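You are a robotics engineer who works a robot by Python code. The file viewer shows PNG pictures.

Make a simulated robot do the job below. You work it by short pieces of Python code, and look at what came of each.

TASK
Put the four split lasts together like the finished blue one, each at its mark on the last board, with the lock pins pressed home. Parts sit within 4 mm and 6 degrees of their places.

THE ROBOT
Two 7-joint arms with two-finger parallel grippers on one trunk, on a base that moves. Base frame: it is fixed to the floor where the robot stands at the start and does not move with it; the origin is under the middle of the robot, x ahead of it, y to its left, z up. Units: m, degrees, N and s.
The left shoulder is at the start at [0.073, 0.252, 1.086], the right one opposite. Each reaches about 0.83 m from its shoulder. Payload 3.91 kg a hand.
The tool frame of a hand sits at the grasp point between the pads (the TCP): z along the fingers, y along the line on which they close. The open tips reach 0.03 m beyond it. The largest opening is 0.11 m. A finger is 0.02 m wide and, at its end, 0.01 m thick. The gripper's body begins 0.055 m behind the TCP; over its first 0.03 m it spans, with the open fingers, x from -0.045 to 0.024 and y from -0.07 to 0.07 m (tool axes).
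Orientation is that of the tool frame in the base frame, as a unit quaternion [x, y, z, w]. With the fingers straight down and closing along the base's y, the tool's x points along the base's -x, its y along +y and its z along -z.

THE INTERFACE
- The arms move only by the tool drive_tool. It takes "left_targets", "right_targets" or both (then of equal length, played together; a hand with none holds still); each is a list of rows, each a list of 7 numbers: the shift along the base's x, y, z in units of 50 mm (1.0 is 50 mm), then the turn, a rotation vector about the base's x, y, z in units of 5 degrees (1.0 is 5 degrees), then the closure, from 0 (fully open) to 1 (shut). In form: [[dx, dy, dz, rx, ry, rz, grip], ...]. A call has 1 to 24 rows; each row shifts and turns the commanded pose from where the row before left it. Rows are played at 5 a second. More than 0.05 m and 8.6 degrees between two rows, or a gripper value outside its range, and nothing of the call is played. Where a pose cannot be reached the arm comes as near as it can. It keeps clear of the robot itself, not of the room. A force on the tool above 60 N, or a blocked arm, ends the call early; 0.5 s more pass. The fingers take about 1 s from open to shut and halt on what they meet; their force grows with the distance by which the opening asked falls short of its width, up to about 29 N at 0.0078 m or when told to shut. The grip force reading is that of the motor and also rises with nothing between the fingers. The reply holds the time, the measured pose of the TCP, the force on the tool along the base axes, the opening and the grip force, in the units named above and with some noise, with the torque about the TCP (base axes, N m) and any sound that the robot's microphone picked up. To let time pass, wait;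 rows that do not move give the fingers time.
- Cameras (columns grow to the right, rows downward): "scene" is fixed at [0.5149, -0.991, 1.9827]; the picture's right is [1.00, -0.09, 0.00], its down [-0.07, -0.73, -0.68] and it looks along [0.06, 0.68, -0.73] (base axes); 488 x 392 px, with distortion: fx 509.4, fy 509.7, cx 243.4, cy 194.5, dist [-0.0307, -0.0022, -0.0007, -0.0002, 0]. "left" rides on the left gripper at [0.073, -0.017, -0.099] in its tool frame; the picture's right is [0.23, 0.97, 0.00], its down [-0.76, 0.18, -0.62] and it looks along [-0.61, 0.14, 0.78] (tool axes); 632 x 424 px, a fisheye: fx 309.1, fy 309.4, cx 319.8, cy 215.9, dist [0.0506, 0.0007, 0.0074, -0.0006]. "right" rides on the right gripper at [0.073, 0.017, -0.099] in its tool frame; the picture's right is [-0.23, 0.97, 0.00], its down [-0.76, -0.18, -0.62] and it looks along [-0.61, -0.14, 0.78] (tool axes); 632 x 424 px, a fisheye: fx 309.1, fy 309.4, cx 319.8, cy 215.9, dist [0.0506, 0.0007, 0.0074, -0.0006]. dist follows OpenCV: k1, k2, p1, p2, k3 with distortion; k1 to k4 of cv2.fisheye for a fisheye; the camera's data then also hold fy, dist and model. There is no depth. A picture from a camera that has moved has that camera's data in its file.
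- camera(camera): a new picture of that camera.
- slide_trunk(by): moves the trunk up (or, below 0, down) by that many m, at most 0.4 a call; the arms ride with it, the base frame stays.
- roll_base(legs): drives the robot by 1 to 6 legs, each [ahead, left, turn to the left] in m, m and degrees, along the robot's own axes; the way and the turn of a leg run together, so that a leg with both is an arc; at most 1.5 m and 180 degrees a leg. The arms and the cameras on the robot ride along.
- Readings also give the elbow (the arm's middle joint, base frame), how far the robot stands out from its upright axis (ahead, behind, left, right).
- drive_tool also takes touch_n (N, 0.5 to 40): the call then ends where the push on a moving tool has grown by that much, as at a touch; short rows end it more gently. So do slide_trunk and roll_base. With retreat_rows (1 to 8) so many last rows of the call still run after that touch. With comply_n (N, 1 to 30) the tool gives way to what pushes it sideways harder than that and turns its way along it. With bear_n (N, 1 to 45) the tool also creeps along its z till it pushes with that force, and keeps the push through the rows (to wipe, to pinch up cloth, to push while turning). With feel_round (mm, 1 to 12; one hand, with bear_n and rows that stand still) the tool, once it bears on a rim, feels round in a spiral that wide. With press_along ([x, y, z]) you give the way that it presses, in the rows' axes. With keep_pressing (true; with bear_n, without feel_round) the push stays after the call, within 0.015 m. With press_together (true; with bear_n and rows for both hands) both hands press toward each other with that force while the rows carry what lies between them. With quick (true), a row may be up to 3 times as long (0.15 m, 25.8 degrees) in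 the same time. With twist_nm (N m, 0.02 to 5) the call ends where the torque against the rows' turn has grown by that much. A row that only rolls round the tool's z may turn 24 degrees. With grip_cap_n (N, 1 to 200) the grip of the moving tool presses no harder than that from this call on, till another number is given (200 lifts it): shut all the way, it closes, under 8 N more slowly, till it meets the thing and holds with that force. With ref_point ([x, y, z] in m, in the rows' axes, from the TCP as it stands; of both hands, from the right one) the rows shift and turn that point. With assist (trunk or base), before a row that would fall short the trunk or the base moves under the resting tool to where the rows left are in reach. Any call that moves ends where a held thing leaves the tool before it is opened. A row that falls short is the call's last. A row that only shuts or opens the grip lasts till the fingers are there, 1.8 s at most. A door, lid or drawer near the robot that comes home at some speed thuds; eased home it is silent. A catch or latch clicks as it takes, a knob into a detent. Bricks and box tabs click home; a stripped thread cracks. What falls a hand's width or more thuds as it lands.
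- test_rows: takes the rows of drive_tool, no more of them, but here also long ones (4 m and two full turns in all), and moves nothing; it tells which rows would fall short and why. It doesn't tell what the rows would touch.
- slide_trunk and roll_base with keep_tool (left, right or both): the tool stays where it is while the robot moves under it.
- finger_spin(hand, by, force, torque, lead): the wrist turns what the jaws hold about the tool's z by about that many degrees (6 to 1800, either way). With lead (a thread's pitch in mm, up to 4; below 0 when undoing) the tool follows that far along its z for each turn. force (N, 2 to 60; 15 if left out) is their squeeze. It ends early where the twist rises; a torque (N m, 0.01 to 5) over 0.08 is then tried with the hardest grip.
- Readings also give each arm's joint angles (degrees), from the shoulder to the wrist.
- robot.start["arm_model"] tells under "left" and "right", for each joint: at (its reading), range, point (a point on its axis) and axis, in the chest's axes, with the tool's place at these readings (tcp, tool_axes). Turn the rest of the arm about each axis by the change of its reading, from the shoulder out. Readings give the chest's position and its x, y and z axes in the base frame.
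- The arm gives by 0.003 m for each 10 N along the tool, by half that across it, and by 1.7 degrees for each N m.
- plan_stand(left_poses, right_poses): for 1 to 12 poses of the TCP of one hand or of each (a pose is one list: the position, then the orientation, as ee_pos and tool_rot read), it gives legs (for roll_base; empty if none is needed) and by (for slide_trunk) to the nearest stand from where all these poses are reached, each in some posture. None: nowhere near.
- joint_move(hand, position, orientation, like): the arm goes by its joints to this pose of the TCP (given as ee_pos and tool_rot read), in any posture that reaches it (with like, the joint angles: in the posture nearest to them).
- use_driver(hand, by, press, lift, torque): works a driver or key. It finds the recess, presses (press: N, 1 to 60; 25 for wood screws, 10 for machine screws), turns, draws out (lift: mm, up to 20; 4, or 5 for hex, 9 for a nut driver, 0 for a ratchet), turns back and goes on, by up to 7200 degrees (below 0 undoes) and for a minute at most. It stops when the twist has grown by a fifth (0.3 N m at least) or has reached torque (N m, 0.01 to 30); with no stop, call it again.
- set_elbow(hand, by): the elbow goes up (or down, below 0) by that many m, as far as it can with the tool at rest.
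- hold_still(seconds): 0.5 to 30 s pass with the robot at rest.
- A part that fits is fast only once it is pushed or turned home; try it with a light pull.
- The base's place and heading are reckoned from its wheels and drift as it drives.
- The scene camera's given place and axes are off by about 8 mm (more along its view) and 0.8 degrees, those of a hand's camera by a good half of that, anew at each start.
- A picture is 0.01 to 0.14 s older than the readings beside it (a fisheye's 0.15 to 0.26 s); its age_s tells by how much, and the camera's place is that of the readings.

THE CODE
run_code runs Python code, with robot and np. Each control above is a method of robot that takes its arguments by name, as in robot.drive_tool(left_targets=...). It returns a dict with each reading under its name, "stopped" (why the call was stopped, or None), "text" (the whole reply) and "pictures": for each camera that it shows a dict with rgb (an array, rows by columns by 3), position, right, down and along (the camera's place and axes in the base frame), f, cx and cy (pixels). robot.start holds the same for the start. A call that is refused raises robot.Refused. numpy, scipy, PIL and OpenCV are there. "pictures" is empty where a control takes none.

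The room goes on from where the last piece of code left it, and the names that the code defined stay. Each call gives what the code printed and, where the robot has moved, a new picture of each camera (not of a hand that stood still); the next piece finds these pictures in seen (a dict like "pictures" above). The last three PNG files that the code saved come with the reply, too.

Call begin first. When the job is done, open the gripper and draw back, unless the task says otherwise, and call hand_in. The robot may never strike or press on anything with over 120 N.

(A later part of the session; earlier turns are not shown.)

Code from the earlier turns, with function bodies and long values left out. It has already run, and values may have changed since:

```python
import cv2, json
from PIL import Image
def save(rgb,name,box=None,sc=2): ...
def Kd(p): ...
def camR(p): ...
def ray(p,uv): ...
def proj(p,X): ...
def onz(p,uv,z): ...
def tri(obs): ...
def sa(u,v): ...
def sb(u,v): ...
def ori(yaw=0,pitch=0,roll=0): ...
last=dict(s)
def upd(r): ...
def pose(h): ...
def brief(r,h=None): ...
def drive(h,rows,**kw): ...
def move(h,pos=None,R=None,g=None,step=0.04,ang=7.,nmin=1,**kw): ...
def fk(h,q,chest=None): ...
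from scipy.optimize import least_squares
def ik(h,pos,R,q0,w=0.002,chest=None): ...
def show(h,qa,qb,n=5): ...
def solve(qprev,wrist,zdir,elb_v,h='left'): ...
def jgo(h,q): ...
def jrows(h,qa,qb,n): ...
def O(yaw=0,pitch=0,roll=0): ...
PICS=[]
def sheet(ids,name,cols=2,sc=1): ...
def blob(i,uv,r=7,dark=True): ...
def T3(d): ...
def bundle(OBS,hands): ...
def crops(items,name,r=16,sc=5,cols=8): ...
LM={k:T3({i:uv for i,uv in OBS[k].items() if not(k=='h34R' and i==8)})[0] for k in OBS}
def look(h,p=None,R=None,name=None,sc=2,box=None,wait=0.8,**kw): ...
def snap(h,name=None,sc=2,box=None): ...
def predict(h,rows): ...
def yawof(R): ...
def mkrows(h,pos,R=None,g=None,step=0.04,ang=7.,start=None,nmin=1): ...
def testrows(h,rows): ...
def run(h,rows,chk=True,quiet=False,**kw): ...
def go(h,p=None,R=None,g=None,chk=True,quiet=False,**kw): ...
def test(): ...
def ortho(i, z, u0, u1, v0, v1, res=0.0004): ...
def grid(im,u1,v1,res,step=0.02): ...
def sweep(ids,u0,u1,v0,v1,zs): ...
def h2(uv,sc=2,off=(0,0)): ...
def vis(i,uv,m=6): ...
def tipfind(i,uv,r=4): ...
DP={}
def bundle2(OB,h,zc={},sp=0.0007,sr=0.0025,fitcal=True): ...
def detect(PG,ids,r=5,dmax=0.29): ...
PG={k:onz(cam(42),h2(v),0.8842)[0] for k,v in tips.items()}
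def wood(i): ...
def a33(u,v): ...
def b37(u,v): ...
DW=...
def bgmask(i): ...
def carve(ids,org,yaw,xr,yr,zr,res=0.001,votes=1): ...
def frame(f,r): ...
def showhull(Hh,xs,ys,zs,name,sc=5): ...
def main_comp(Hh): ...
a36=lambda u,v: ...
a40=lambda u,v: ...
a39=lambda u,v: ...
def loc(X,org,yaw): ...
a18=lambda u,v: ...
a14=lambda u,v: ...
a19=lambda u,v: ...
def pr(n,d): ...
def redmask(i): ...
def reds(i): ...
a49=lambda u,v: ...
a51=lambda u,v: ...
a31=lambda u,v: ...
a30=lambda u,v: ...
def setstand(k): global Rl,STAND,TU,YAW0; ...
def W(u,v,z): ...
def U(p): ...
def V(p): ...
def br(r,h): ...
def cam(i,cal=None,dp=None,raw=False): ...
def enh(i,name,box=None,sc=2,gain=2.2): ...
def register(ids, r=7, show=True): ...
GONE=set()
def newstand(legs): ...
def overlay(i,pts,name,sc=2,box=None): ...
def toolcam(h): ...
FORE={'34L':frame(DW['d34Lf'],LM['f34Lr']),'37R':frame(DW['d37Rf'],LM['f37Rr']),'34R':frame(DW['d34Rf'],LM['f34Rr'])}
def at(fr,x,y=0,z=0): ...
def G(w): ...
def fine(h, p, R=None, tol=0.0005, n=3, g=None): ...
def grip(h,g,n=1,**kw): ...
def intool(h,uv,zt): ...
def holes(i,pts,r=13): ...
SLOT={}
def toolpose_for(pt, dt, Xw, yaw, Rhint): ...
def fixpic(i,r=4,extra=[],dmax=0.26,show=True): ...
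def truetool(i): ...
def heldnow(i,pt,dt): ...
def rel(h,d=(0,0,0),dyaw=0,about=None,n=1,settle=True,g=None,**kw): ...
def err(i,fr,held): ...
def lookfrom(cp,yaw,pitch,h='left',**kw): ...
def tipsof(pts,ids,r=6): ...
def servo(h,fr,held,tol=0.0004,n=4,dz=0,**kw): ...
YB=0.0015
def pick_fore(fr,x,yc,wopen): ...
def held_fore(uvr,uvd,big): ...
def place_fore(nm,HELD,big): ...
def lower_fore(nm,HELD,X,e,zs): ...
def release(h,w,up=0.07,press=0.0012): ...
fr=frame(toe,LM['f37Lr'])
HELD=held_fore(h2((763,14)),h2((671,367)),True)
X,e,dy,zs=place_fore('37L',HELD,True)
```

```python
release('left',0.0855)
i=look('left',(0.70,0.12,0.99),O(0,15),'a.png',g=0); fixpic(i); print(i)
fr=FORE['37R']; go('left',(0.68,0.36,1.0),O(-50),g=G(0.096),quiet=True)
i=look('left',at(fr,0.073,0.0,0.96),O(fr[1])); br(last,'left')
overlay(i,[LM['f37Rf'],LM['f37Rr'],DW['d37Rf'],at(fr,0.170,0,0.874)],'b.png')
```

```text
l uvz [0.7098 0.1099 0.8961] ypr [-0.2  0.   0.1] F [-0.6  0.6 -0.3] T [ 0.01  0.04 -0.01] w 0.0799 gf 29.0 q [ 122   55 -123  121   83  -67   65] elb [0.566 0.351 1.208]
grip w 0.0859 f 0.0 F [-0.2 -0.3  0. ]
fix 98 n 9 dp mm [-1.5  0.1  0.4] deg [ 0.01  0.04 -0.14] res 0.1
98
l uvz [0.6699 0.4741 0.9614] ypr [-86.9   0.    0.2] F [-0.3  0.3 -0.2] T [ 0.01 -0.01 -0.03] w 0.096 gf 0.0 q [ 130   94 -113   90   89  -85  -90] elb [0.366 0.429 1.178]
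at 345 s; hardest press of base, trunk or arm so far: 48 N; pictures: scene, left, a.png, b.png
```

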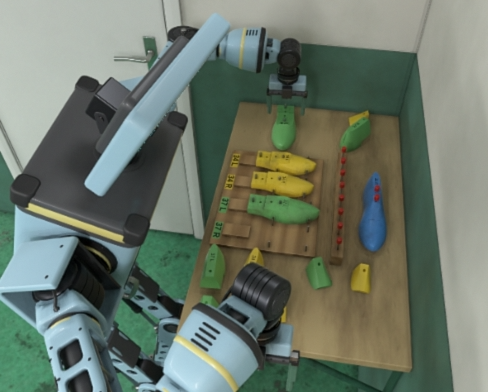

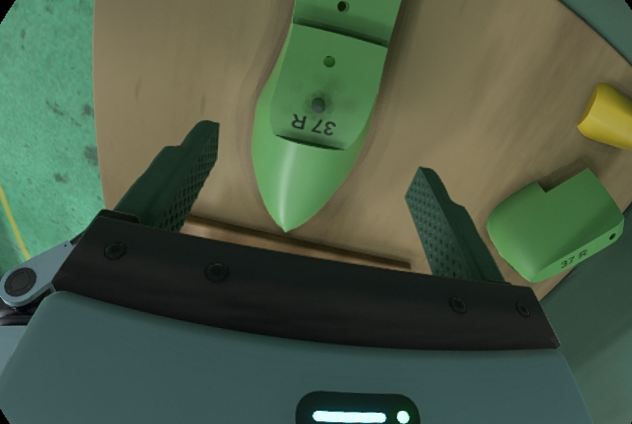

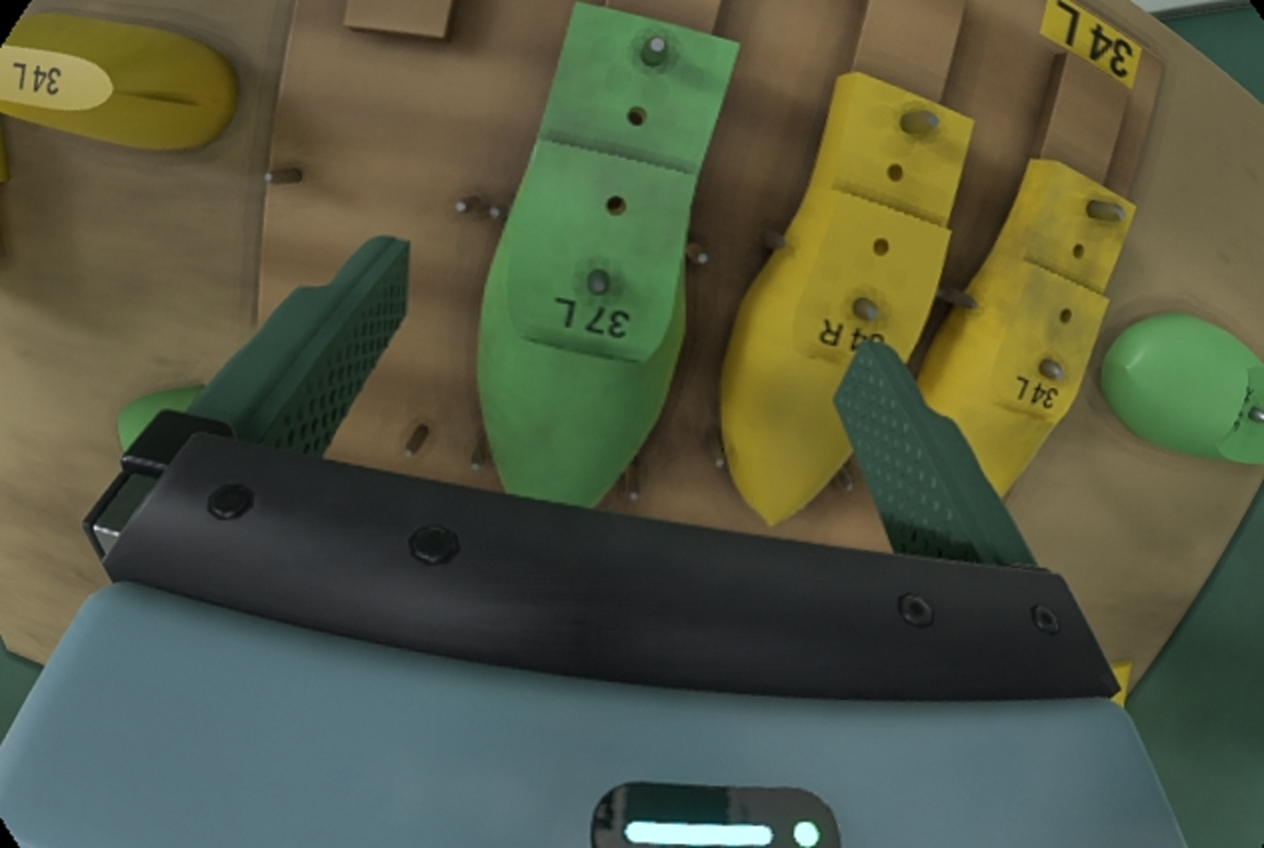

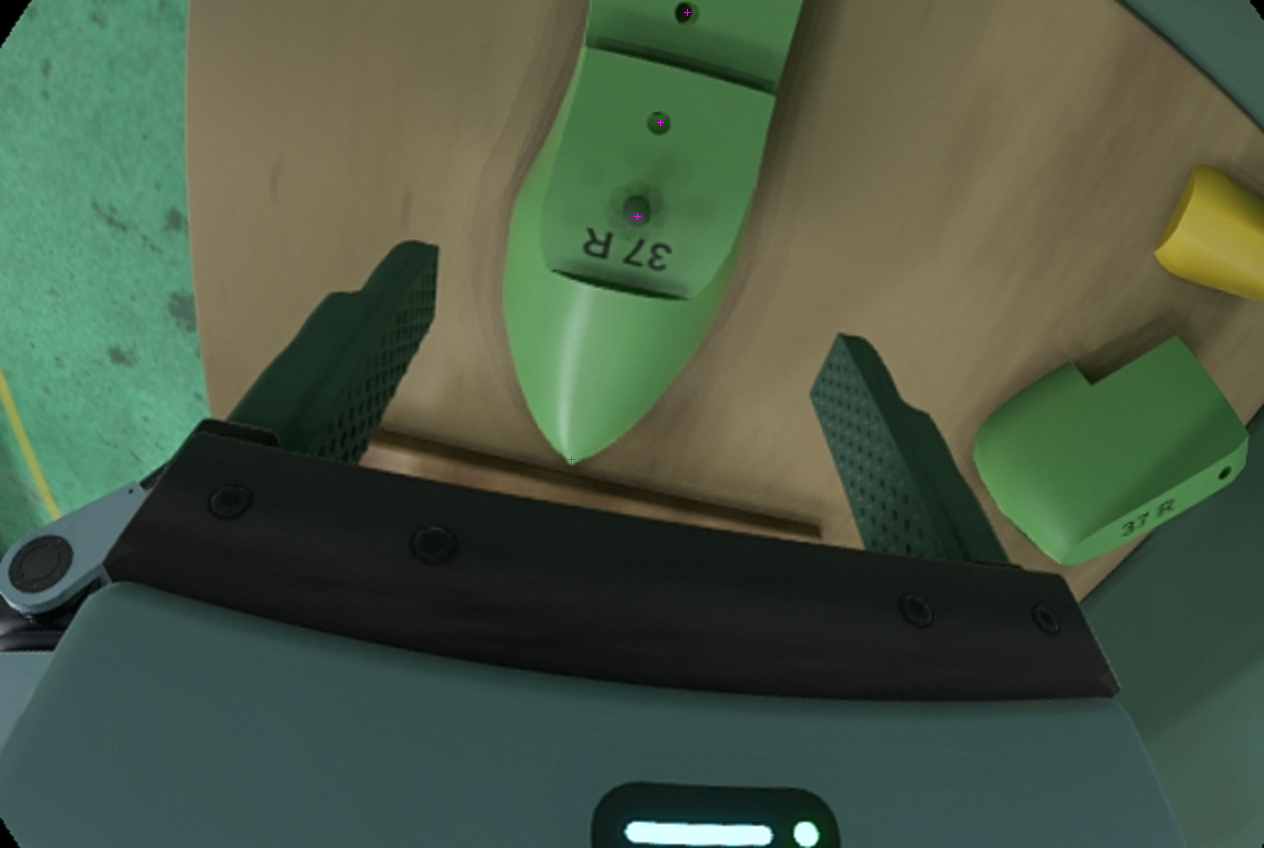

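```python
def dowels(nm):
    big=nm[:2]=='37'; xr,xf,zr,zf=(-0.0218,0.0564,0.9105,0.9107) if big else (-0.0197,0.0509,0.9083,0.9072)
    return at(SLOT[nm],xr,0,zr),at(SLOT[nm],xf,0,zf)
pts={}
for nm in ('34L','34R','37L'): pts['dr'+nm],pts['df'+nm]=dowels(nm)
fixpic(84)
o=tipsof(pts,[84,93,94,95,96,97,98],5)
for k in o: print(k,((o[k]-pts[k])*1000).round(1))
i,i2,zg=pick_fore(fr,0.072,0.0012,0.096)
```

```text
fix 84 n 8 dp mm [-1.1 -0.2  0.4] deg [ 0.01  0.02 -0.2 ] res 0.1
dr34L [610.8 305.3 909. ] 2 0.1
df34L [681.  303.8 906.5] 4 0.6
dr34R [609.7 210.1 909.7] 3 0.2
df34R [679.9 209.9 906.3] 7 1.5
df37L [691.3 114.  913.7] 3 1.0
dr34L [1.1 1.6 0.7]
df34L [ 0.6  0.9 -0.7]
dr34R [1.1 1.1 1.4]
df34R [ 0.7  1.8 -0.9]
df37L [-0.6 -0.7  3. ]
grip w 0.0793 f 29.0 F [ 0.7  0.7 -0.3]
l uvz [0.6667 0.473  0.885 ] ypr [-87.    0.1   0.2] F [1.7 1.1 1.5] T [ 0.01 -0.01 -0.02] w 0.0793 gf 28.8 q [ 121   91 -118   88   91  -71  -90] elb [0.375 0.426 1.174]
[0.03, 0.04, -3.35] 0.0793
at 354 s; hardest press of base, trunk or arm so far: 48 N; pictures: scene, left, a.png
```

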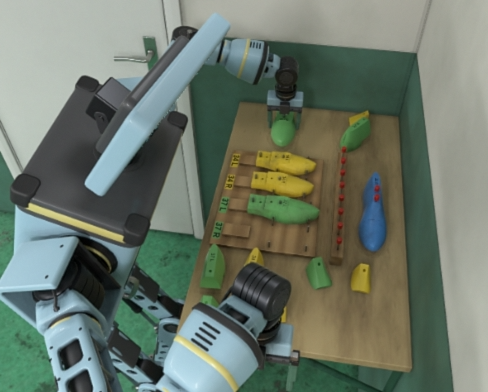

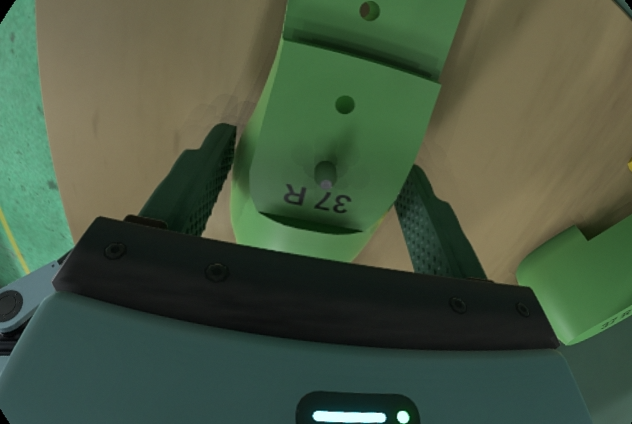

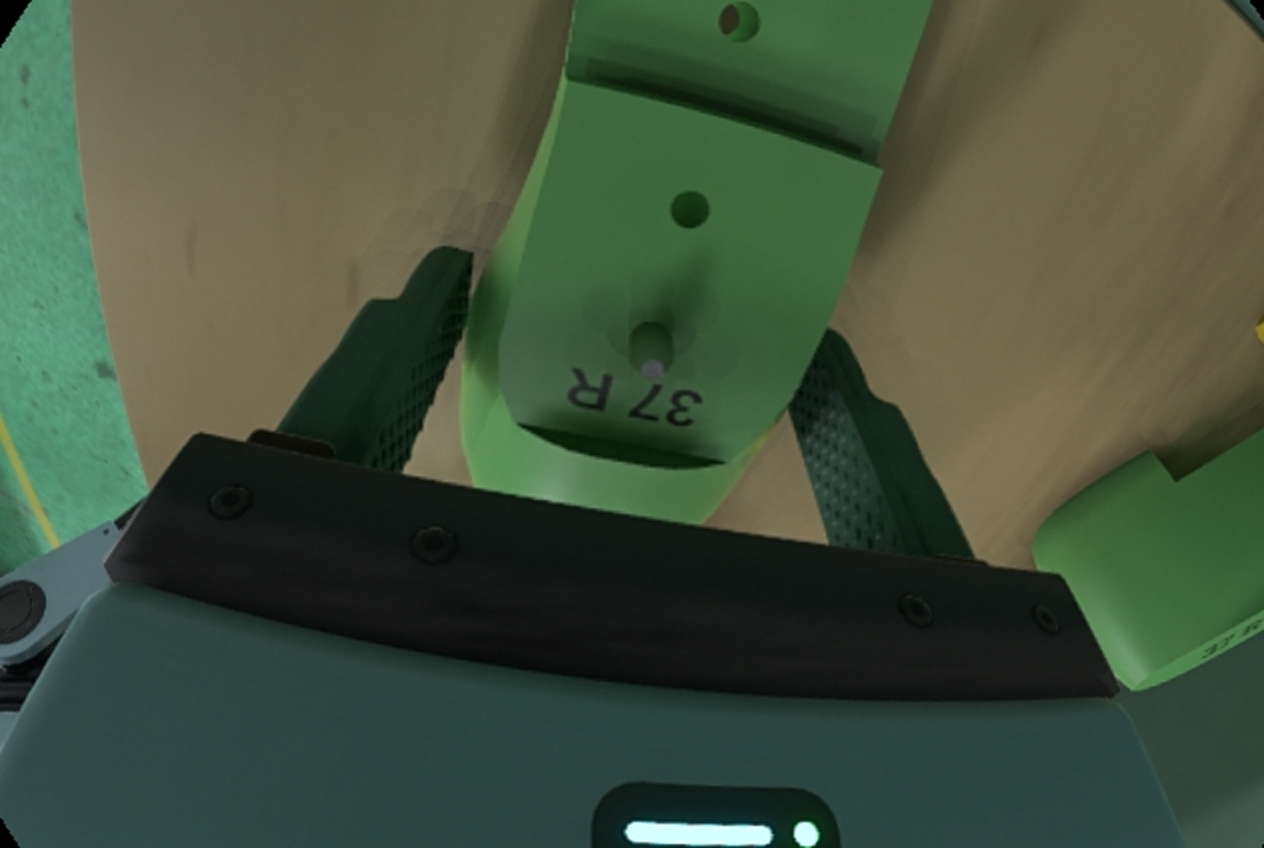

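```python
c=cam(98)
PG['dr37L']=onz(c,tipfind(98,h2((656,44))),0.9105)[0]; PG['df37L']=onz(c,h2((597,284)),0.9107)[0]
for k in ('dr34R','df34R','dr34L','df34L'): PG[k]=o[k]
HL={'hr37L':onz(c,h2((636.5,116.5)),0.894)[0],'hf37L':onz(c,h2((616,205.5)),0.9012)[0]}
c=cam(84); HL['hr34R']=onz(c,blob(84,(310.5,56.5),7),0.8919)[0]; HL['hf34R']=onz(c,blob(84,(301.5,96.5),7),0.8984)[0]
for k,X in {**HL,**{k:PG[k] for k in PG if k[0]=='d'}}.items(): print(k,loc(X,*SLOT[k[2:]]))
_fix=fixpic
def fixpic(i,r=4,extra=[],dmax=0.26,show=True):
    c=cam(i,raw=True); ex=list(extra)
    for n,X in HL.items():
        if n in GONE: continue
        uv=proj(c,X)[0]; d=np.linalg.norm(X-c['position'])
        if d<0.22 and 16<uv[0]<616 and 16<uv[1]<260:
            rr=int(0.0035/d*309+3); b=blob(i,uv,rr)
            if b and np.hypot(*(np.array(b)-uv))<5:
                im=PICS[i]['rgb'][...,1].astype(float); x,y=int(round(b[0])),int(round(b[1]))
                ring=[im[y+dy,x+dx] for dx,dy in ((rr,0),(-rr,0),(0,rr),(0,-rr))]
                if im[y,x]<0.75*min(ring): ex.append((X,np.array(b)))
    return _fix(i,r,ex,dmax,show)
HELD=held_fore(h2((739,22)),h2((652,369)),True)
X,e,dy,zs=place_fore('37R',HELD,True)
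```

```text
hr37L [  0.1  -0.3 894. ]
hf37L [ 30.6  -0.4 901.2]
hr34R [  0.7   1.  891.9]
hf34R [ 28.4   1.1 898.4]
dr37L [-21.3  -0.1 910.5]
df37L [ 56.   -1.1 910.7]
dr34R [-18.6   1.1 909.7]
df34R [ 51.6   1.8 906.3]
dr34L [-18.7   1.6 909. ]
df34L [ 51.5   0.9 906.5]
held [70.1041  0.803   2.9   ] [ 13.2465   0.6592 -13.8   ]
fix 102 n 8 dp mm [ 0.3  0.2 -0.6] deg [ 0.06 -0.01 -0.21] res 0.44
err mm [1.21 0.96] yaw 0.0 z 0.9384
err mm [-1.33  0.04] yaw 0.06 z 0.9226
err mm [ 0.03 -0.76] yaw 0.08 z 0.923
err mm [ 0.03 -0.47] yaw 0.03 z 0.9227
at 365 s; hardest press of base, trunk or arm so far: 48 N; pictures: scene, left, a.png
```

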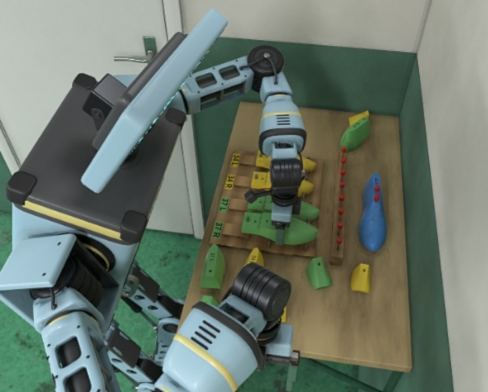

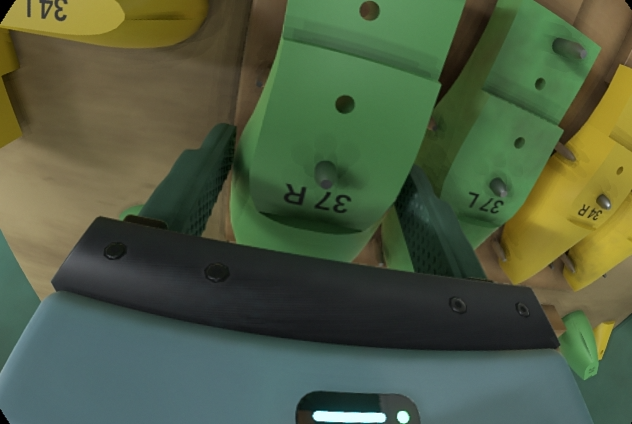

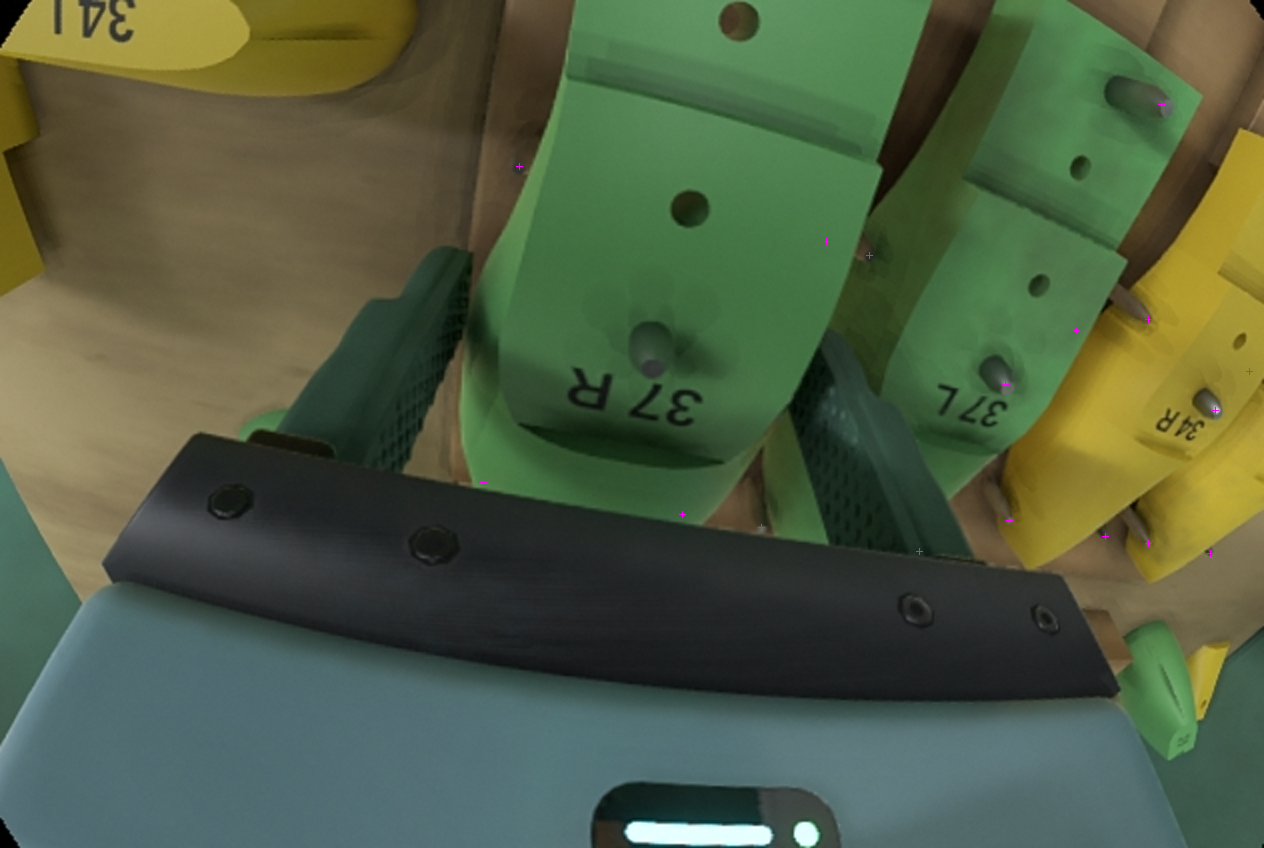

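```python
GONE|={'dr37L'}
lower_fore('37R',HELD,X,e,zs); br(last,'left')
```

```text
err mm [-0.81  0.38] yaw 0.04 z 0.8993
err mm [ 0.4  -0.14] yaw -0.03 z 0.8993
l uvz [0.7053 0.0184 0.8977] ypr [-0.3  0.1  0.2] F [-0.3 -0.3 -3.5] T [-0.01 -0.05  0.02] w 0.0793 gf 28.6 q [ 114   42 -113  119   82  -71   78] elb [0.62  0.294 1.199]
  >> stopped in row 9 (left hand): the force on the tool changed by as much as was asked; the commanded pose now lies on the row's line, as far along as the tool got
l uvz [0.7053 0.0183 0.8977] ypr [-0.3  0.1  0.2] F [ 0.1 -0.7 -4.3] T [ 0.03 -0.01 -0.03] w 0.0793 gf 28.8 q [ 114   42 -113  119   82  -71   78] elb [0.62  0.294 1.199]
[-0.42, 0.0, -3.25]
fix 108 n 6 dp mm [ 0.1  1.  -0.4] deg [ 0.1   0.07 -0.08] res 0.52
err mm [0.7  0.14] yaw 0.18 z 0.8938
l uvz [0.7053 0.0183 0.8977] ypr [-0.3  0.1  0.2] F [ 0.1 -0.7 -4.3] T [ 0.03 -0.01 -0.03] w 0.0793 gf 28.8 q [ 114   42 -113  119   82  -71   78] elb [0.62  0.294 1.199]
at 372 s; hardest press of base, trunk or arm so far: 48 N; pictures: scene, left
```

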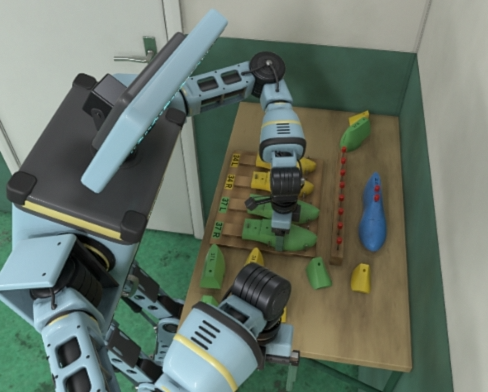

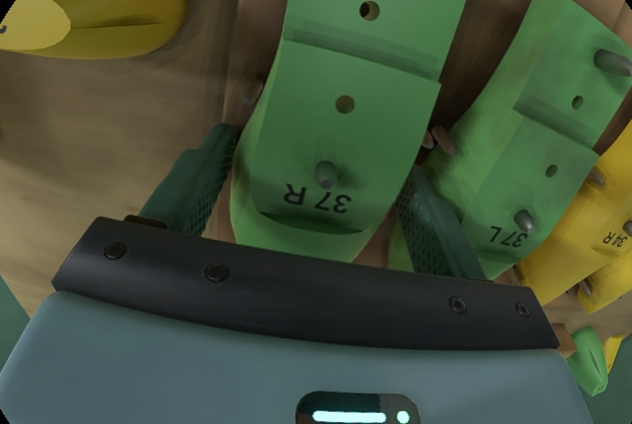

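```python
release('left',0.0845)
SV=[]
for p,R in [((0.68,0.05,0.98),O(0,15)),((0.68,0.16,0.98),O(0,15)),((0.68,0.27,0.98),O(0,15)),((0.66,0.24,0.98),O(-90,10)),((0.64,0.27,0.98),O(-180,5)),((0.64,0.17,0.98),O(-180,5)),((0.64,0.06,0.98),O(-180,5)),((0.66,0.06,0.98),O(-90,10))]:
    SV.append(look('left',p,R,g=0)); 
br(last,'left'); print(SV); sheet(SV[:4],'a.png'); sheet(SV[4:],'b.png')
```

```text
l uvz [0.7053 0.0183 0.8977] ypr [-0.3  0.1  0.2] F [0.  0.9 2.3] T [0.03 0.04 0.04] w 0.0793 gf 29.3 q [ 114   42 -113  119   82  -71   78] elb [0.62  0.294 1.199]
grip w 0.0844 f 0.1 F [ 0.5 -0.3 -0.1]
l uvz [0.6608 0.0637 0.9788] ypr [-89.8   9.9   0.4] F [0.2 0.5 0. ] T [-0.02 -0.    0.  ] w 0.1098 gf 0.2 q [114  50 -99 132  86 -93  -8] elb [0.588 0.33  1.2  ]
[109, 110, 111, 112, 113, 114, 115, 116]
at 396 s; hardest press of base, trunk or arm so far: 48 N; pictures: scene, left, a.png, b.png
```

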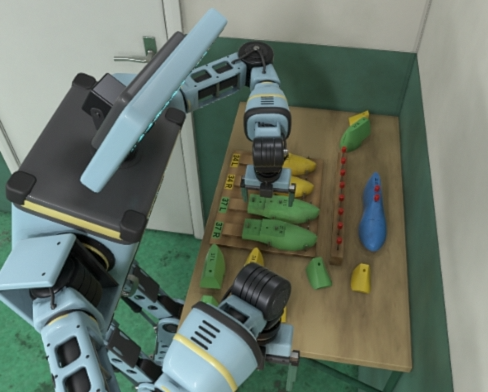

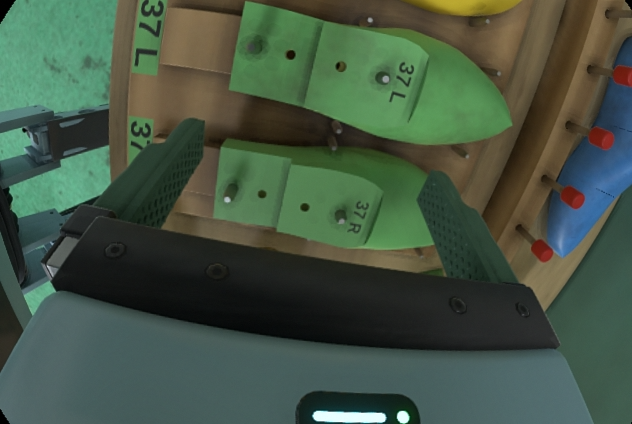

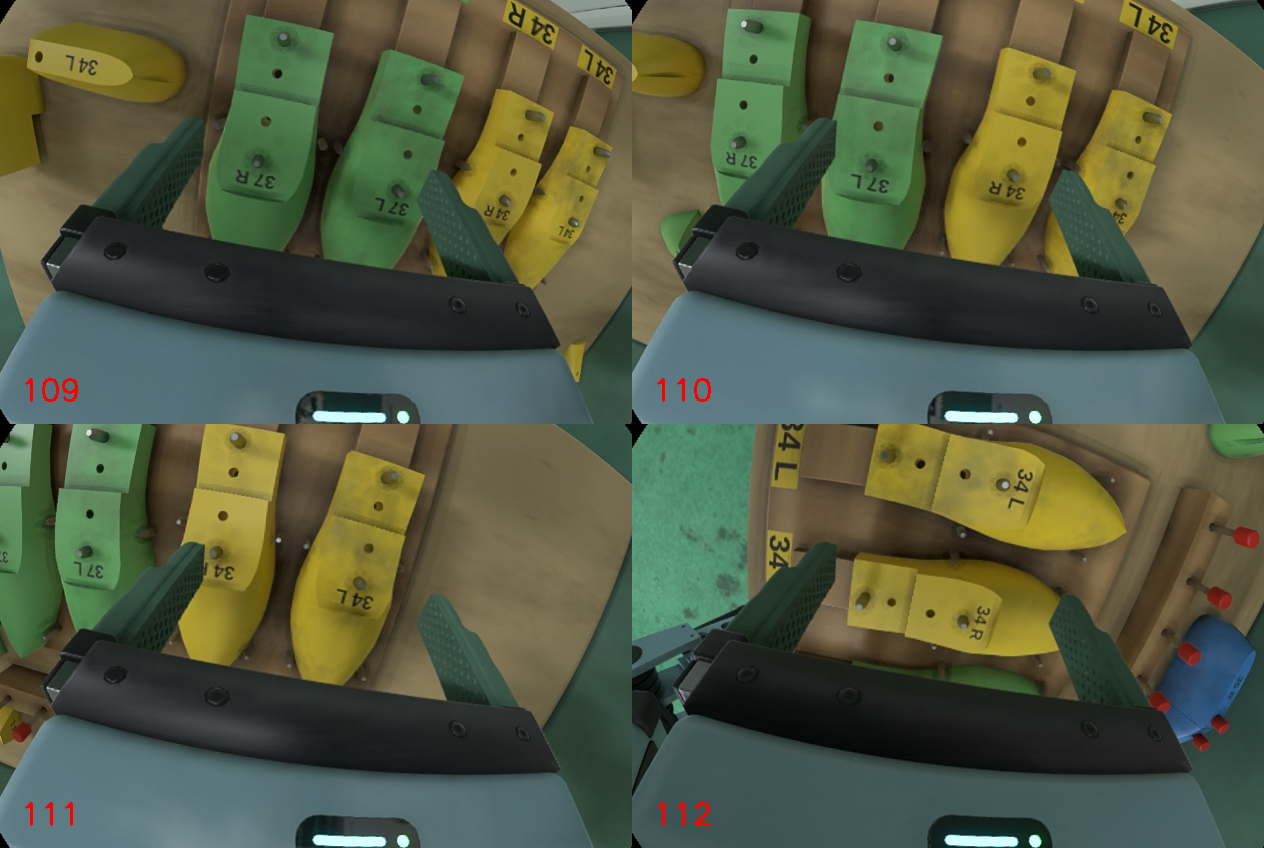

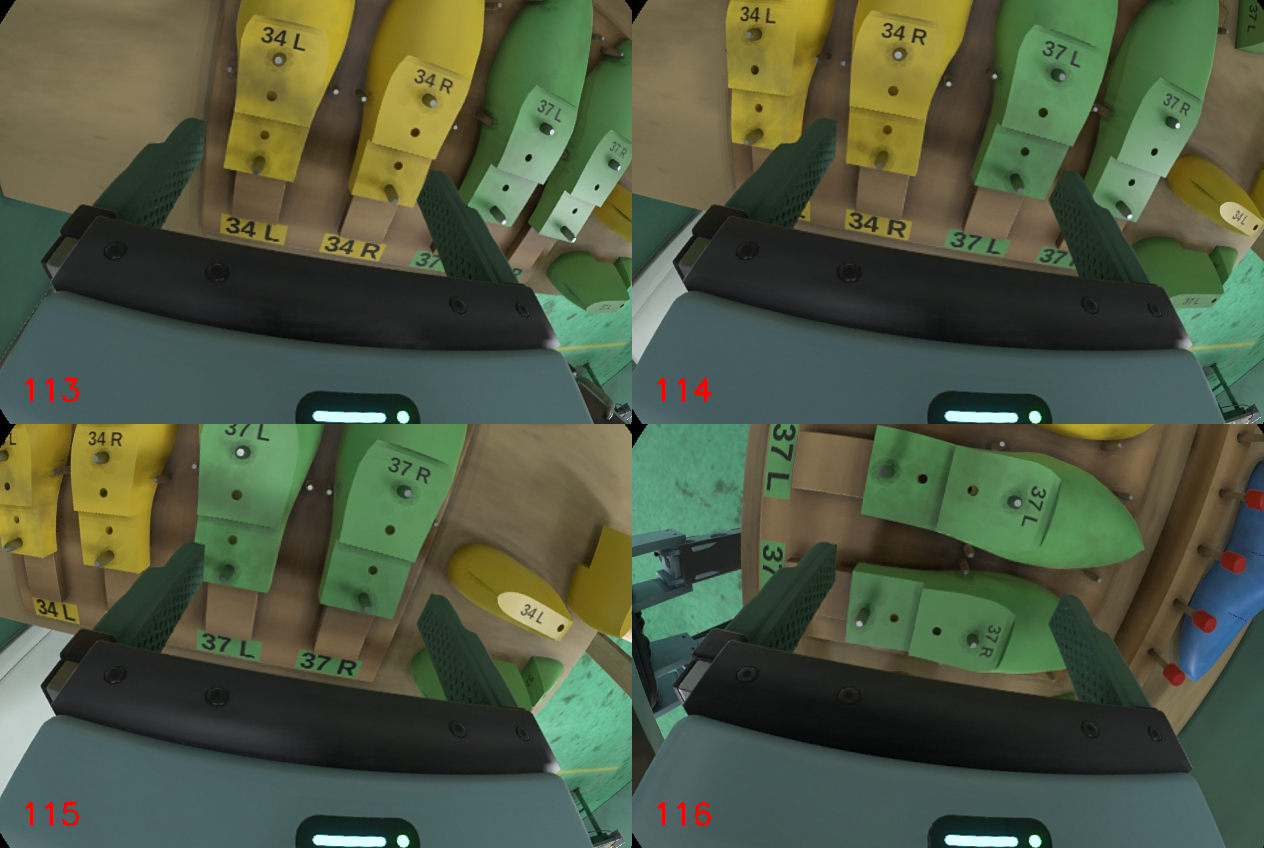

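```python
def circfit(c,X,rad,srch=0.003,nrm=None,res=0.0001):
    # find a round hole of radius rad near X (in the plane through X), by its rim; returns point, score, radius
    e1=np.array([1.,0,0]); e2=np.array([0,1.,0])
    if nrm is not None:   # vertical bore through a sloped face
        e1=np.array([1,0,-nrm[0]/nrm[2]]); e2=np.array([0,1,-nrm[1]/nrm[2]])
    n=int((rad*1.25+srch+0.001)/res); a=np.arange(-n,n+1)*res; A,B=np.meshgrid(a,a)
    uv=proj(c,X+A.reshape(-1,1)*e1+B.reshape(-1,1)*e2).astype(np.float32).reshape(len(a),len(a),2)
    im=cv2.remap(c['rgb'],uv[...,0],uv[...,1],cv2.INTER_CUBIC,borderMode=cv2.BORDER_REPLICATE).astype(np.float32)
    g=cv2.GaussianBlur(np.log(im[...,1]+8),(0,0),1.5); gx=cv2.Sobel(g,cv2.CV_32F,1,0)/8; gy=cv2.Sobel(g,cv2.CV_32F,0,1)/8
    m=np.hypot(gx,gy)+0.01; gx,gy=gx/m**.6,gy/m**.6; best=None; ns=int(srch/res)
    for rr in rad*np.array([0.88,0.94,1,1.06,1.12]):
        k=int(rr/res)+4; b=np.arange(-k,k+1); Xk,Yk=np.meshgrid(b,b); d=np.hypot(Xk,Yk)+1e-9; w=np.exp(-.5*((d-rr/res)/1.2)**2); w/=w.sum()
        sc=cv2.filter2D(gx,-1,(w*Xk/d).astype(np.float32))+cv2.filter2D(gy,-1,(w*Yk/d).astype(np.float32))
        sc=sc[n-ns:n+ns+1,n-ns:n+ns+1]; y,x=np.unravel_index(sc.argmax(),sc.shape)
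        if best is None or sc.max()>best[1]: best=(X+(x-ns)*res*e1+(y-ns)*res*e2,float(sc.max()),rr)
    return best
def foreholes(nm):
    big=nm[:2]=='37'; return at(SLOT[nm],0,0,0.894 if big else 0.8919),at(SLOT[nm],0.0308 if big else 0.0277,0,0.9012 if big else 0.8984)
for k in list(PG):
    if k[0]=='d': PG.pop(k)
HL={}; GONE=set()
for i in SV: fixpic(i,show=False)
OH={}
for nm in SLOT:
    for t,X in zip(('hr','hf'),foreholes(nm)):
        d={}
        for i in SV:
            c=cam(i); uv=proj(c,X)[0]
            if vis(i,uv,12) and np.linalg.norm(X-c['position'])<0.24:
                Y,sc,rr=circfit(c,X,0.0029); 
                if sc>0.08: d[i]=proj(c,Y)[0]
        OH[t+nm]=d
print('radius',rr,sc)
pts={}
for nm in SLOT: pts['dr'+nm],pts['df'+nm]=dowels(nm)
pts['dr37L'][2]=pts['dr37R'][2]=0.912
ODW=detect(pts,SV,5,0.24); OPs=detect(PG,SV,4,0.24)
def bundle3(OB,FIX,sp=0.001,sr=0.002):
    # free points in OB, fixed points in FIX={name:(X,obs)}; fits per-picture corrections
    keys=[k for k in OB if len(OB[k])>=2]; X0=np.array([T3(OB[k])[0] for k in keys])
    ids=sorted({i for k in keys for i in OB[k]}); n=len(ids)
    def f(x):
        X=x[6*n:].reshape(-1,3); res=[]
        for a,i in enumerate(ids):
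            P=[X[j] for j,k in enumerate(keys) if i in OB[k]]+[v[0] for v in FIX.values() if i in v[1]]
            T=[OB[k][i] for k in keys if i in OB[k]]+[v[1][i] for v in FIX.values() if i in v[1]]
            res.append((proj(cam(i,dp={i:x[6*a:6*a+6]}),P)-np.array(T)).ravel()/0.4)
        res.append((x[:6*n].reshape(-1,6)/np.array([sp]*3+[sr]*3)).ravel()); return np.concatenate(res)
    o=least_squares(f,np.r_[np.concatenate([DP.get(i,np.zeros(6)) for i in ids]),X0.ravel()],loss='cauchy',f_scale=2.0,x_scale=0.001,max_nfev=25)
    for a,i in enumerate(ids): DP[i]=o.x[6*a:6*a+6]
    print('median px',np.median(np.abs(o.fun[:-6*n]))*.4); return dict(zip(keys,o.x[6*n:].reshape(-1,3)))
MP=bundle3({**OH,**ODW},{k:(PG[k],OPs[k]) for k in PG})
for k,X in MP.items(): print(k,loc(X,*SLOT[k[2:]]),len({**OH,**ODW}[k]),np.abs(T3({**OH,**ODW}[k])[1]).max())
for i in SV: print(i,(DP[i][:3]*1000).round(1),np.degrees(DP[i][3:]).round(2))
```

```text
radius 0.0027259999999999997 0.3426371216773987
median px 0.1146966442696069
hr34L [  1.1   0.5 893.4] 4 0.5
hf34L [ 28.8   0.5 899. ] 4 0.2
hr34R [  0.6   1.1 892.3] 5 0.2
hf34R [ 28.6   1.2 898.7] 6 0.3
hr37L [ -0.    0.5 895.2] 5 0.3
hf37L [ 30.7   0.8 902.1] 6 0.2
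hr37R [  0.5   0.8 896.3] 4 0.3
hf37R [ 31.1   0.2 902.1] 4 0.1
dr34L [-18.2   1.1 910.2] 4 0.3
df34L [ 52.1   0.4 908.2] 4 0.3
dr34R [-18.5   1.  910. ] 5 0.3
df34R [ 51.8   1.2 908.2] 5 0.4
dr37L [-21.2   0.4 912.5] 5 0.8
df37L [ 56.3   0.9 911.1] 6 0.7
dr37R [-20.5   0.8 914.1] 4 0.2
df37R [ 56.5   0.5 912.1] 4 0.4
109 [-1.4  0.1  0. ] [-0.02  0.09 -0.2 ]
110 [-1.   0.9 -0.5] [ 0.07  0.08 -0.21]
111 [-0.3  1.1 -0.6] [ 0.08  0.01 -0.16]
112 [-0.5 -0.1 -0.7] [ 0.02  0.02 -0.14]
113 [-1.2  1.1 -0.8] [ 0.06  0.02 -0.1 ]
114 [-0.4  1.   1. ] [ 0.04  0.03 -0.21]
115 [-0.7  0.5 -0.5] [-0.01  0.01 -0.22]
116 [-0.5  0.4 -0.8] [ 0.09  0.01 -0.01]
at 396 s; hardest press of base, trunk or arm so far: 48 N; pictures: none, as the robot has not moved
```

```python
for k,X in MP.items(): (PG if k[0]=='d' else HL)[k]=X
def setplace(nm):
    P=np.array([MP[t+nm][:2] for t in ('dr','hr','hf','df')]); big=nm[:2]=='37'; xs=np.array([-0.0212,0,0.0307,0.0561] if big else [-0.0192,0,0.0278,0.0511])
    d=((P-P.mean(0))*(xs-xs.mean())[:,None]).sum(0); d/=np.linalg.norm(d); return P.mean(0)-d*xs.mean(),np.degrees(np.arctan2(d[1],d[0]))
PL={nm:setplace(nm) for nm in SLOT}; print(PL)
go('left',(0.69,-0.10,1.03),O(-140,0),quiet=True)
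i=look('left',(0.70,-0.215,0.99),O(-180,0),'a.png'); br(last,'left'); print(i)
```

```text
{'34L': (array([0.6305, 0.3042]), np.float64(-1.1777852858314335)), '34R': (array([0.629 , 0.2098]), np.float64(-0.5311797957159243)), '37L': (array([0.6355, 0.116 ]), np.float64(-0.2968950127647159)), '37R': (array([0.6349, 0.0213]), np.float64(-1.0676069810667217))}
l uvz [ 0.7011 -0.2127  0.9895] ypr [-179.9    0.1    0.1] F [0.3 0.3 0.6] T [ 0.01 -0.03 -0.02] w 0.1098 gf 0.0 q [111   5 -93  98  90 -87 -88] elb [0.684 0.093 1.195]
117
at 401 s; hardest press of base, trunk or arm so far: 48 N; pictures: scene, left, a.png
```

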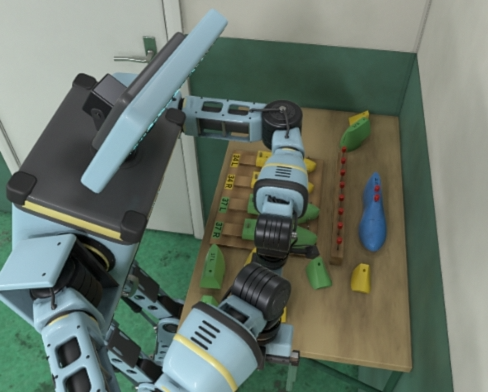

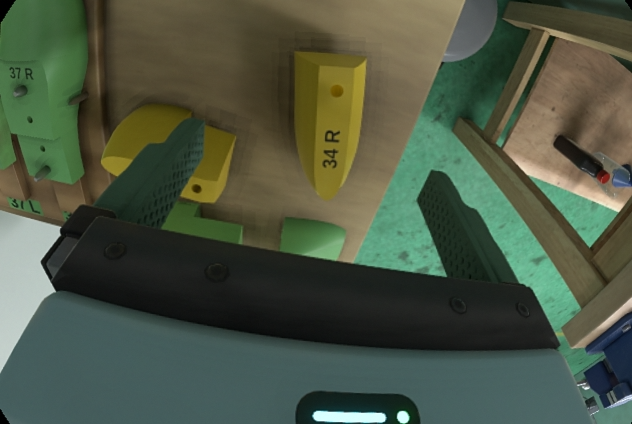

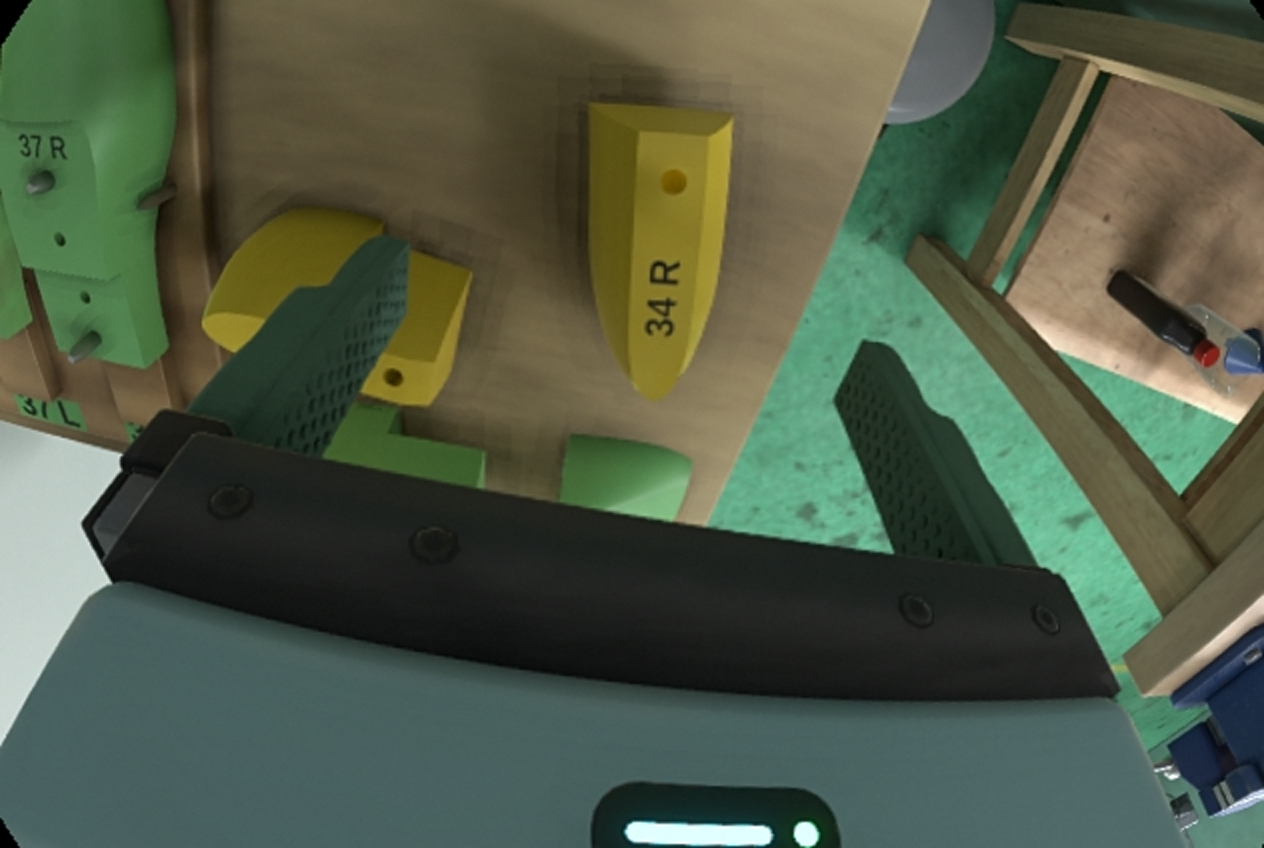

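```python
def zoom(i,box,sc=5,gain=1.0):
    im=np.clip(PICS[i]['rgb'][box[1]:box[3],box[0]:box[2]].astype(float)*gain,0,255).astype(np.uint8)
    return cv2.resize(im,None,fx=sc,fy=sc,interpolation=cv2.INTER_CUBIC)
def mont(ims,name):
    H=max(a.shape[0] for a in ims); Image.fromarray(np.hstack([np.pad(a,((0,H-a.shape[0]),(0,0),(0,0))) for a in ims])).save(name)
mont([zoom(117,(285,40,385,210),5,1.3),zoom(88,(295,0,450,100),5,1.2)],'a.png')
mont([zoom(21,(120,0,250,120),5),zoom(17,(250,165,375,270),5)],'b.png')
```

```text
at 401 s; hardest press of base, trunk or arm so far: 48 N; pictures: a.png, b.png
```

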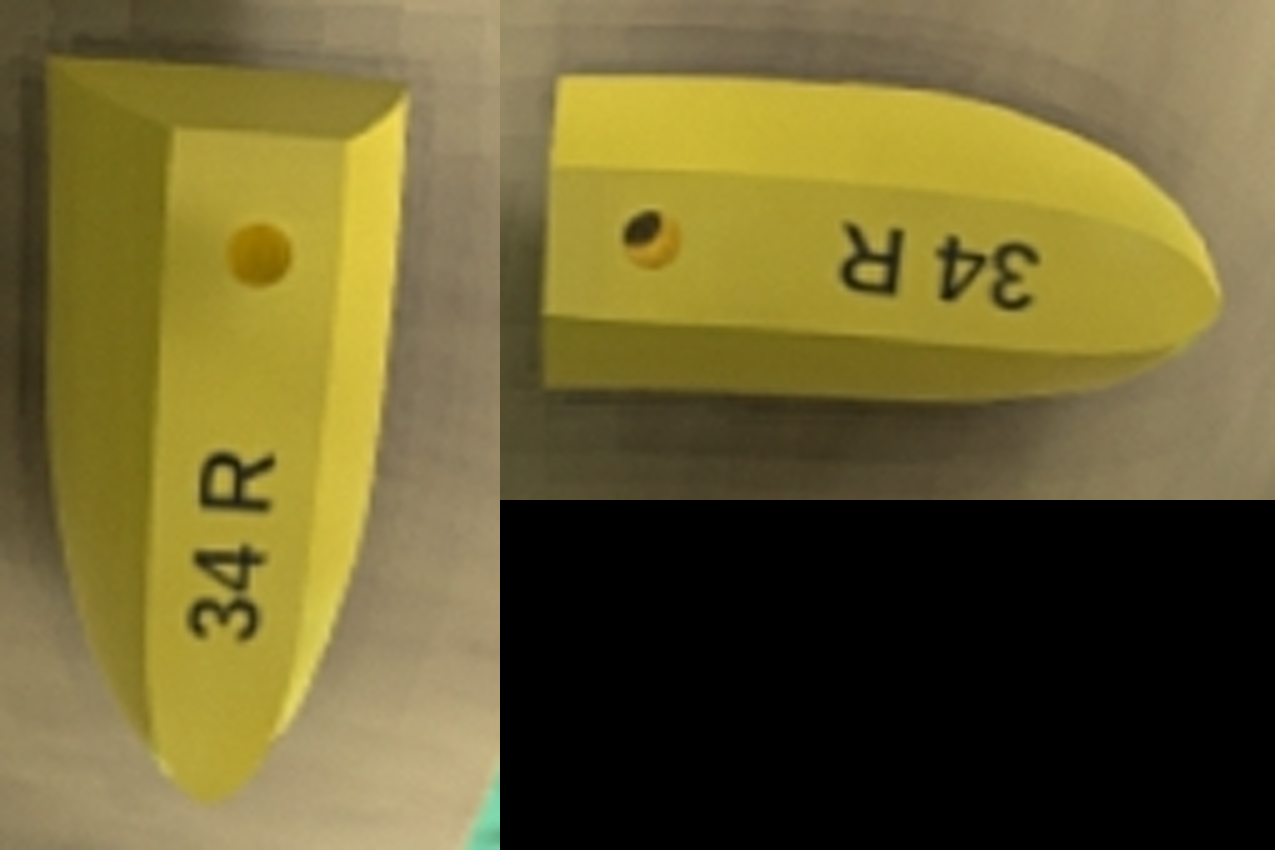

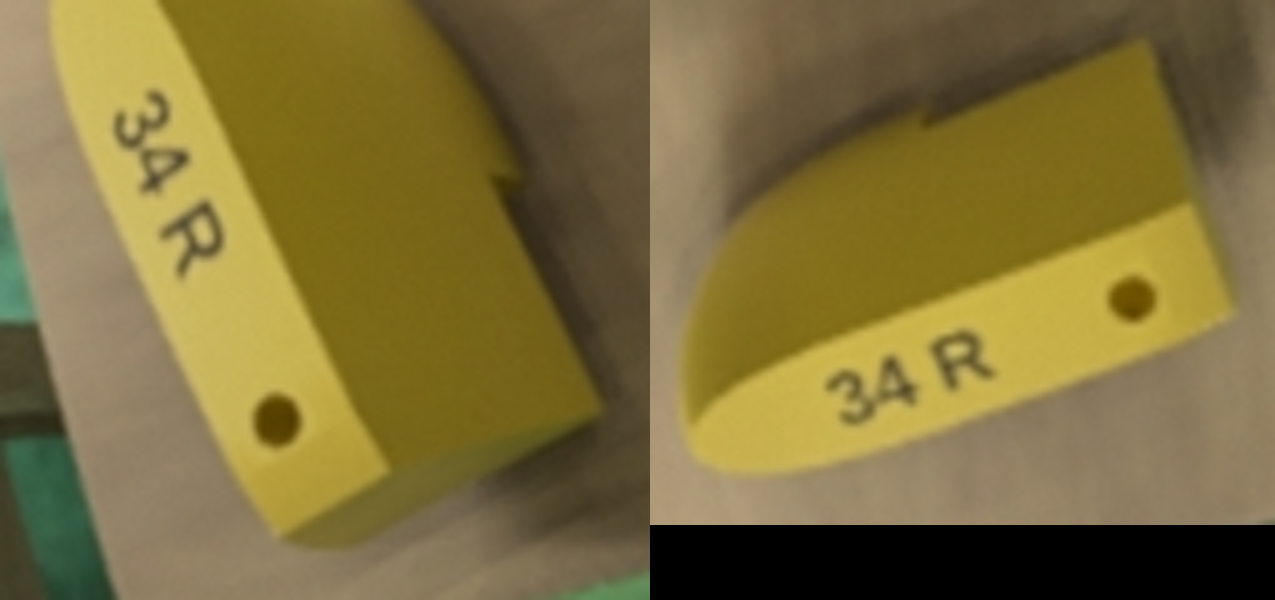

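```python
A=lambda u,v:h2((u,v),5,(285,40)); B=lambda u,v:h2((u-500,v),5,(295,0)); C=lambda u,v:h2((u,v),5,(120,0)); D=lambda u,v:h2((u-650,v),5,(250,165))
HO={'hole':{117:A(260,256),88:B(652,239),21:C(276,420),17:D(1133,298)},
 'botL':{117:A(47,55),88:B(543,388),21:C(604,410),17:D(1145,38)},'botR':{117:A(411,87),88:B(558,74)},
 'topL':{117:A(172,127),88:B(545,315),21:C(388,470),17:D(1193,202)},'topR':{117:A(347,141),88:B(551,166),21:C(279,540),17:D(1235,314)},
 'back':{117:A(210,806),88:B(1222,298),17:D(688,440)},'notch':{21:C(493,177),17:D(922,128)},'notchb':{21:C(527,182),17:D(930,100)}}
HP=bundle3(HO,{},sp=0.0007)
d=HP['botL']-HP['botR']; yw=np.degrees(np.arctan2(-d[0],d[1])); d=HP['topL']-HP['topR']; print(yw,np.degrees(np.arctan2(-d[0],d[1])),HP['hole'])
for k,X in HP.items(): print(k,loc(X,HP['hole'][:2],yw),np.abs(T3(HO[k])[1]).max())
print(DP[117]*1000)
```

```text
median px 0.14758675985986525
10.22960794311736 10.278468869963518 [ 0.7272 -0.217   0.9183]
hole [  0.    0.  918.3] 0.3
botL [ 13.7  27.7 869.5] 0.6
botR [ 13.7 -22.4 872.9] 0.1
topL [ 13.5  10.7 916.4] 0.4
topR [ 13.5  -8.8 915.6] 0.3
back [-79.9  -0.5 910.3] 2.0
notch [-31.6  24.8 860.5] 0.2
notchb [-28.8  28.8 857.8] 0.1
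[-0.2271  0.2224 -0.6076 -0.0146  0.2306  0.3866]
at 401 s; hardest press of base, trunk or arm so far: 48 N; pictures: none, as the robot has not moved
```

```python
def pick_rev(h,fr,x,yc,z,wopen,zpre=0.97,lift=0.012,yb=None,cap=None):
    # grip with the camera on the part's front side; tool y is the part's -y
    Rg=O(fr[1]-180); y=yc+(YB if yb is None else yb)
    go(h,at(fr,x,y,zpre),Rg,g=G(wopen),quiet=True); fine(h,at(fr,x,y,zpre),Rg,n=2)
    r=go(h,at(fr,x,y,z),Rg,step=0.008,touch_n=5,quiet=True)
    if r['stopped']: raise RuntimeError('touched')
    fine(h,at(fr,x,y,z),Rg,n=1); i0=look(h,wait=0.5)
    grip(h,1.0,2); i=look(h,wait=0.5); br(last,h)
    p=U(last[h+'_ee_pos']); go(h,p+[0,0,lift],step=0.004,quiet=True); i2=look(h); print(last[h+'_mean force'],last[h+'_gripper_width'])
    mont([zoom(k,(220,20,450,260),2,1.2) for k in (i0,i,i2)],'a.png'); return i0,i,i2
fr=(HP['hole'][:2],10.25)
i0,i1,i2=pick_rev('left',fr,-0.026,0.001,0.902,0.072)
save(PICS[i2]['rgb'],'b.png',(220,20,450,260),5)
```

```text
grip w 0.0487 f 29.5 F [ 0.   0.  -0.3]
l uvz [ 0.702  -0.2187  0.9023] ypr [-169.7    0.1   -0. ] F [ 0.1 -0.4  0.2] T [-0.04 -0.06 -0.02] w 0.0487 gf 28.3 q [103   4 -99  94  82 -81 -78] elb [0.682 0.089 1.141]
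[-0.09, -0.16, -2.12] 0.0487
at 410 s; hardest press of base, trunk or arm so far: 48 N; pictures: scene, left, a.png, b.png
```

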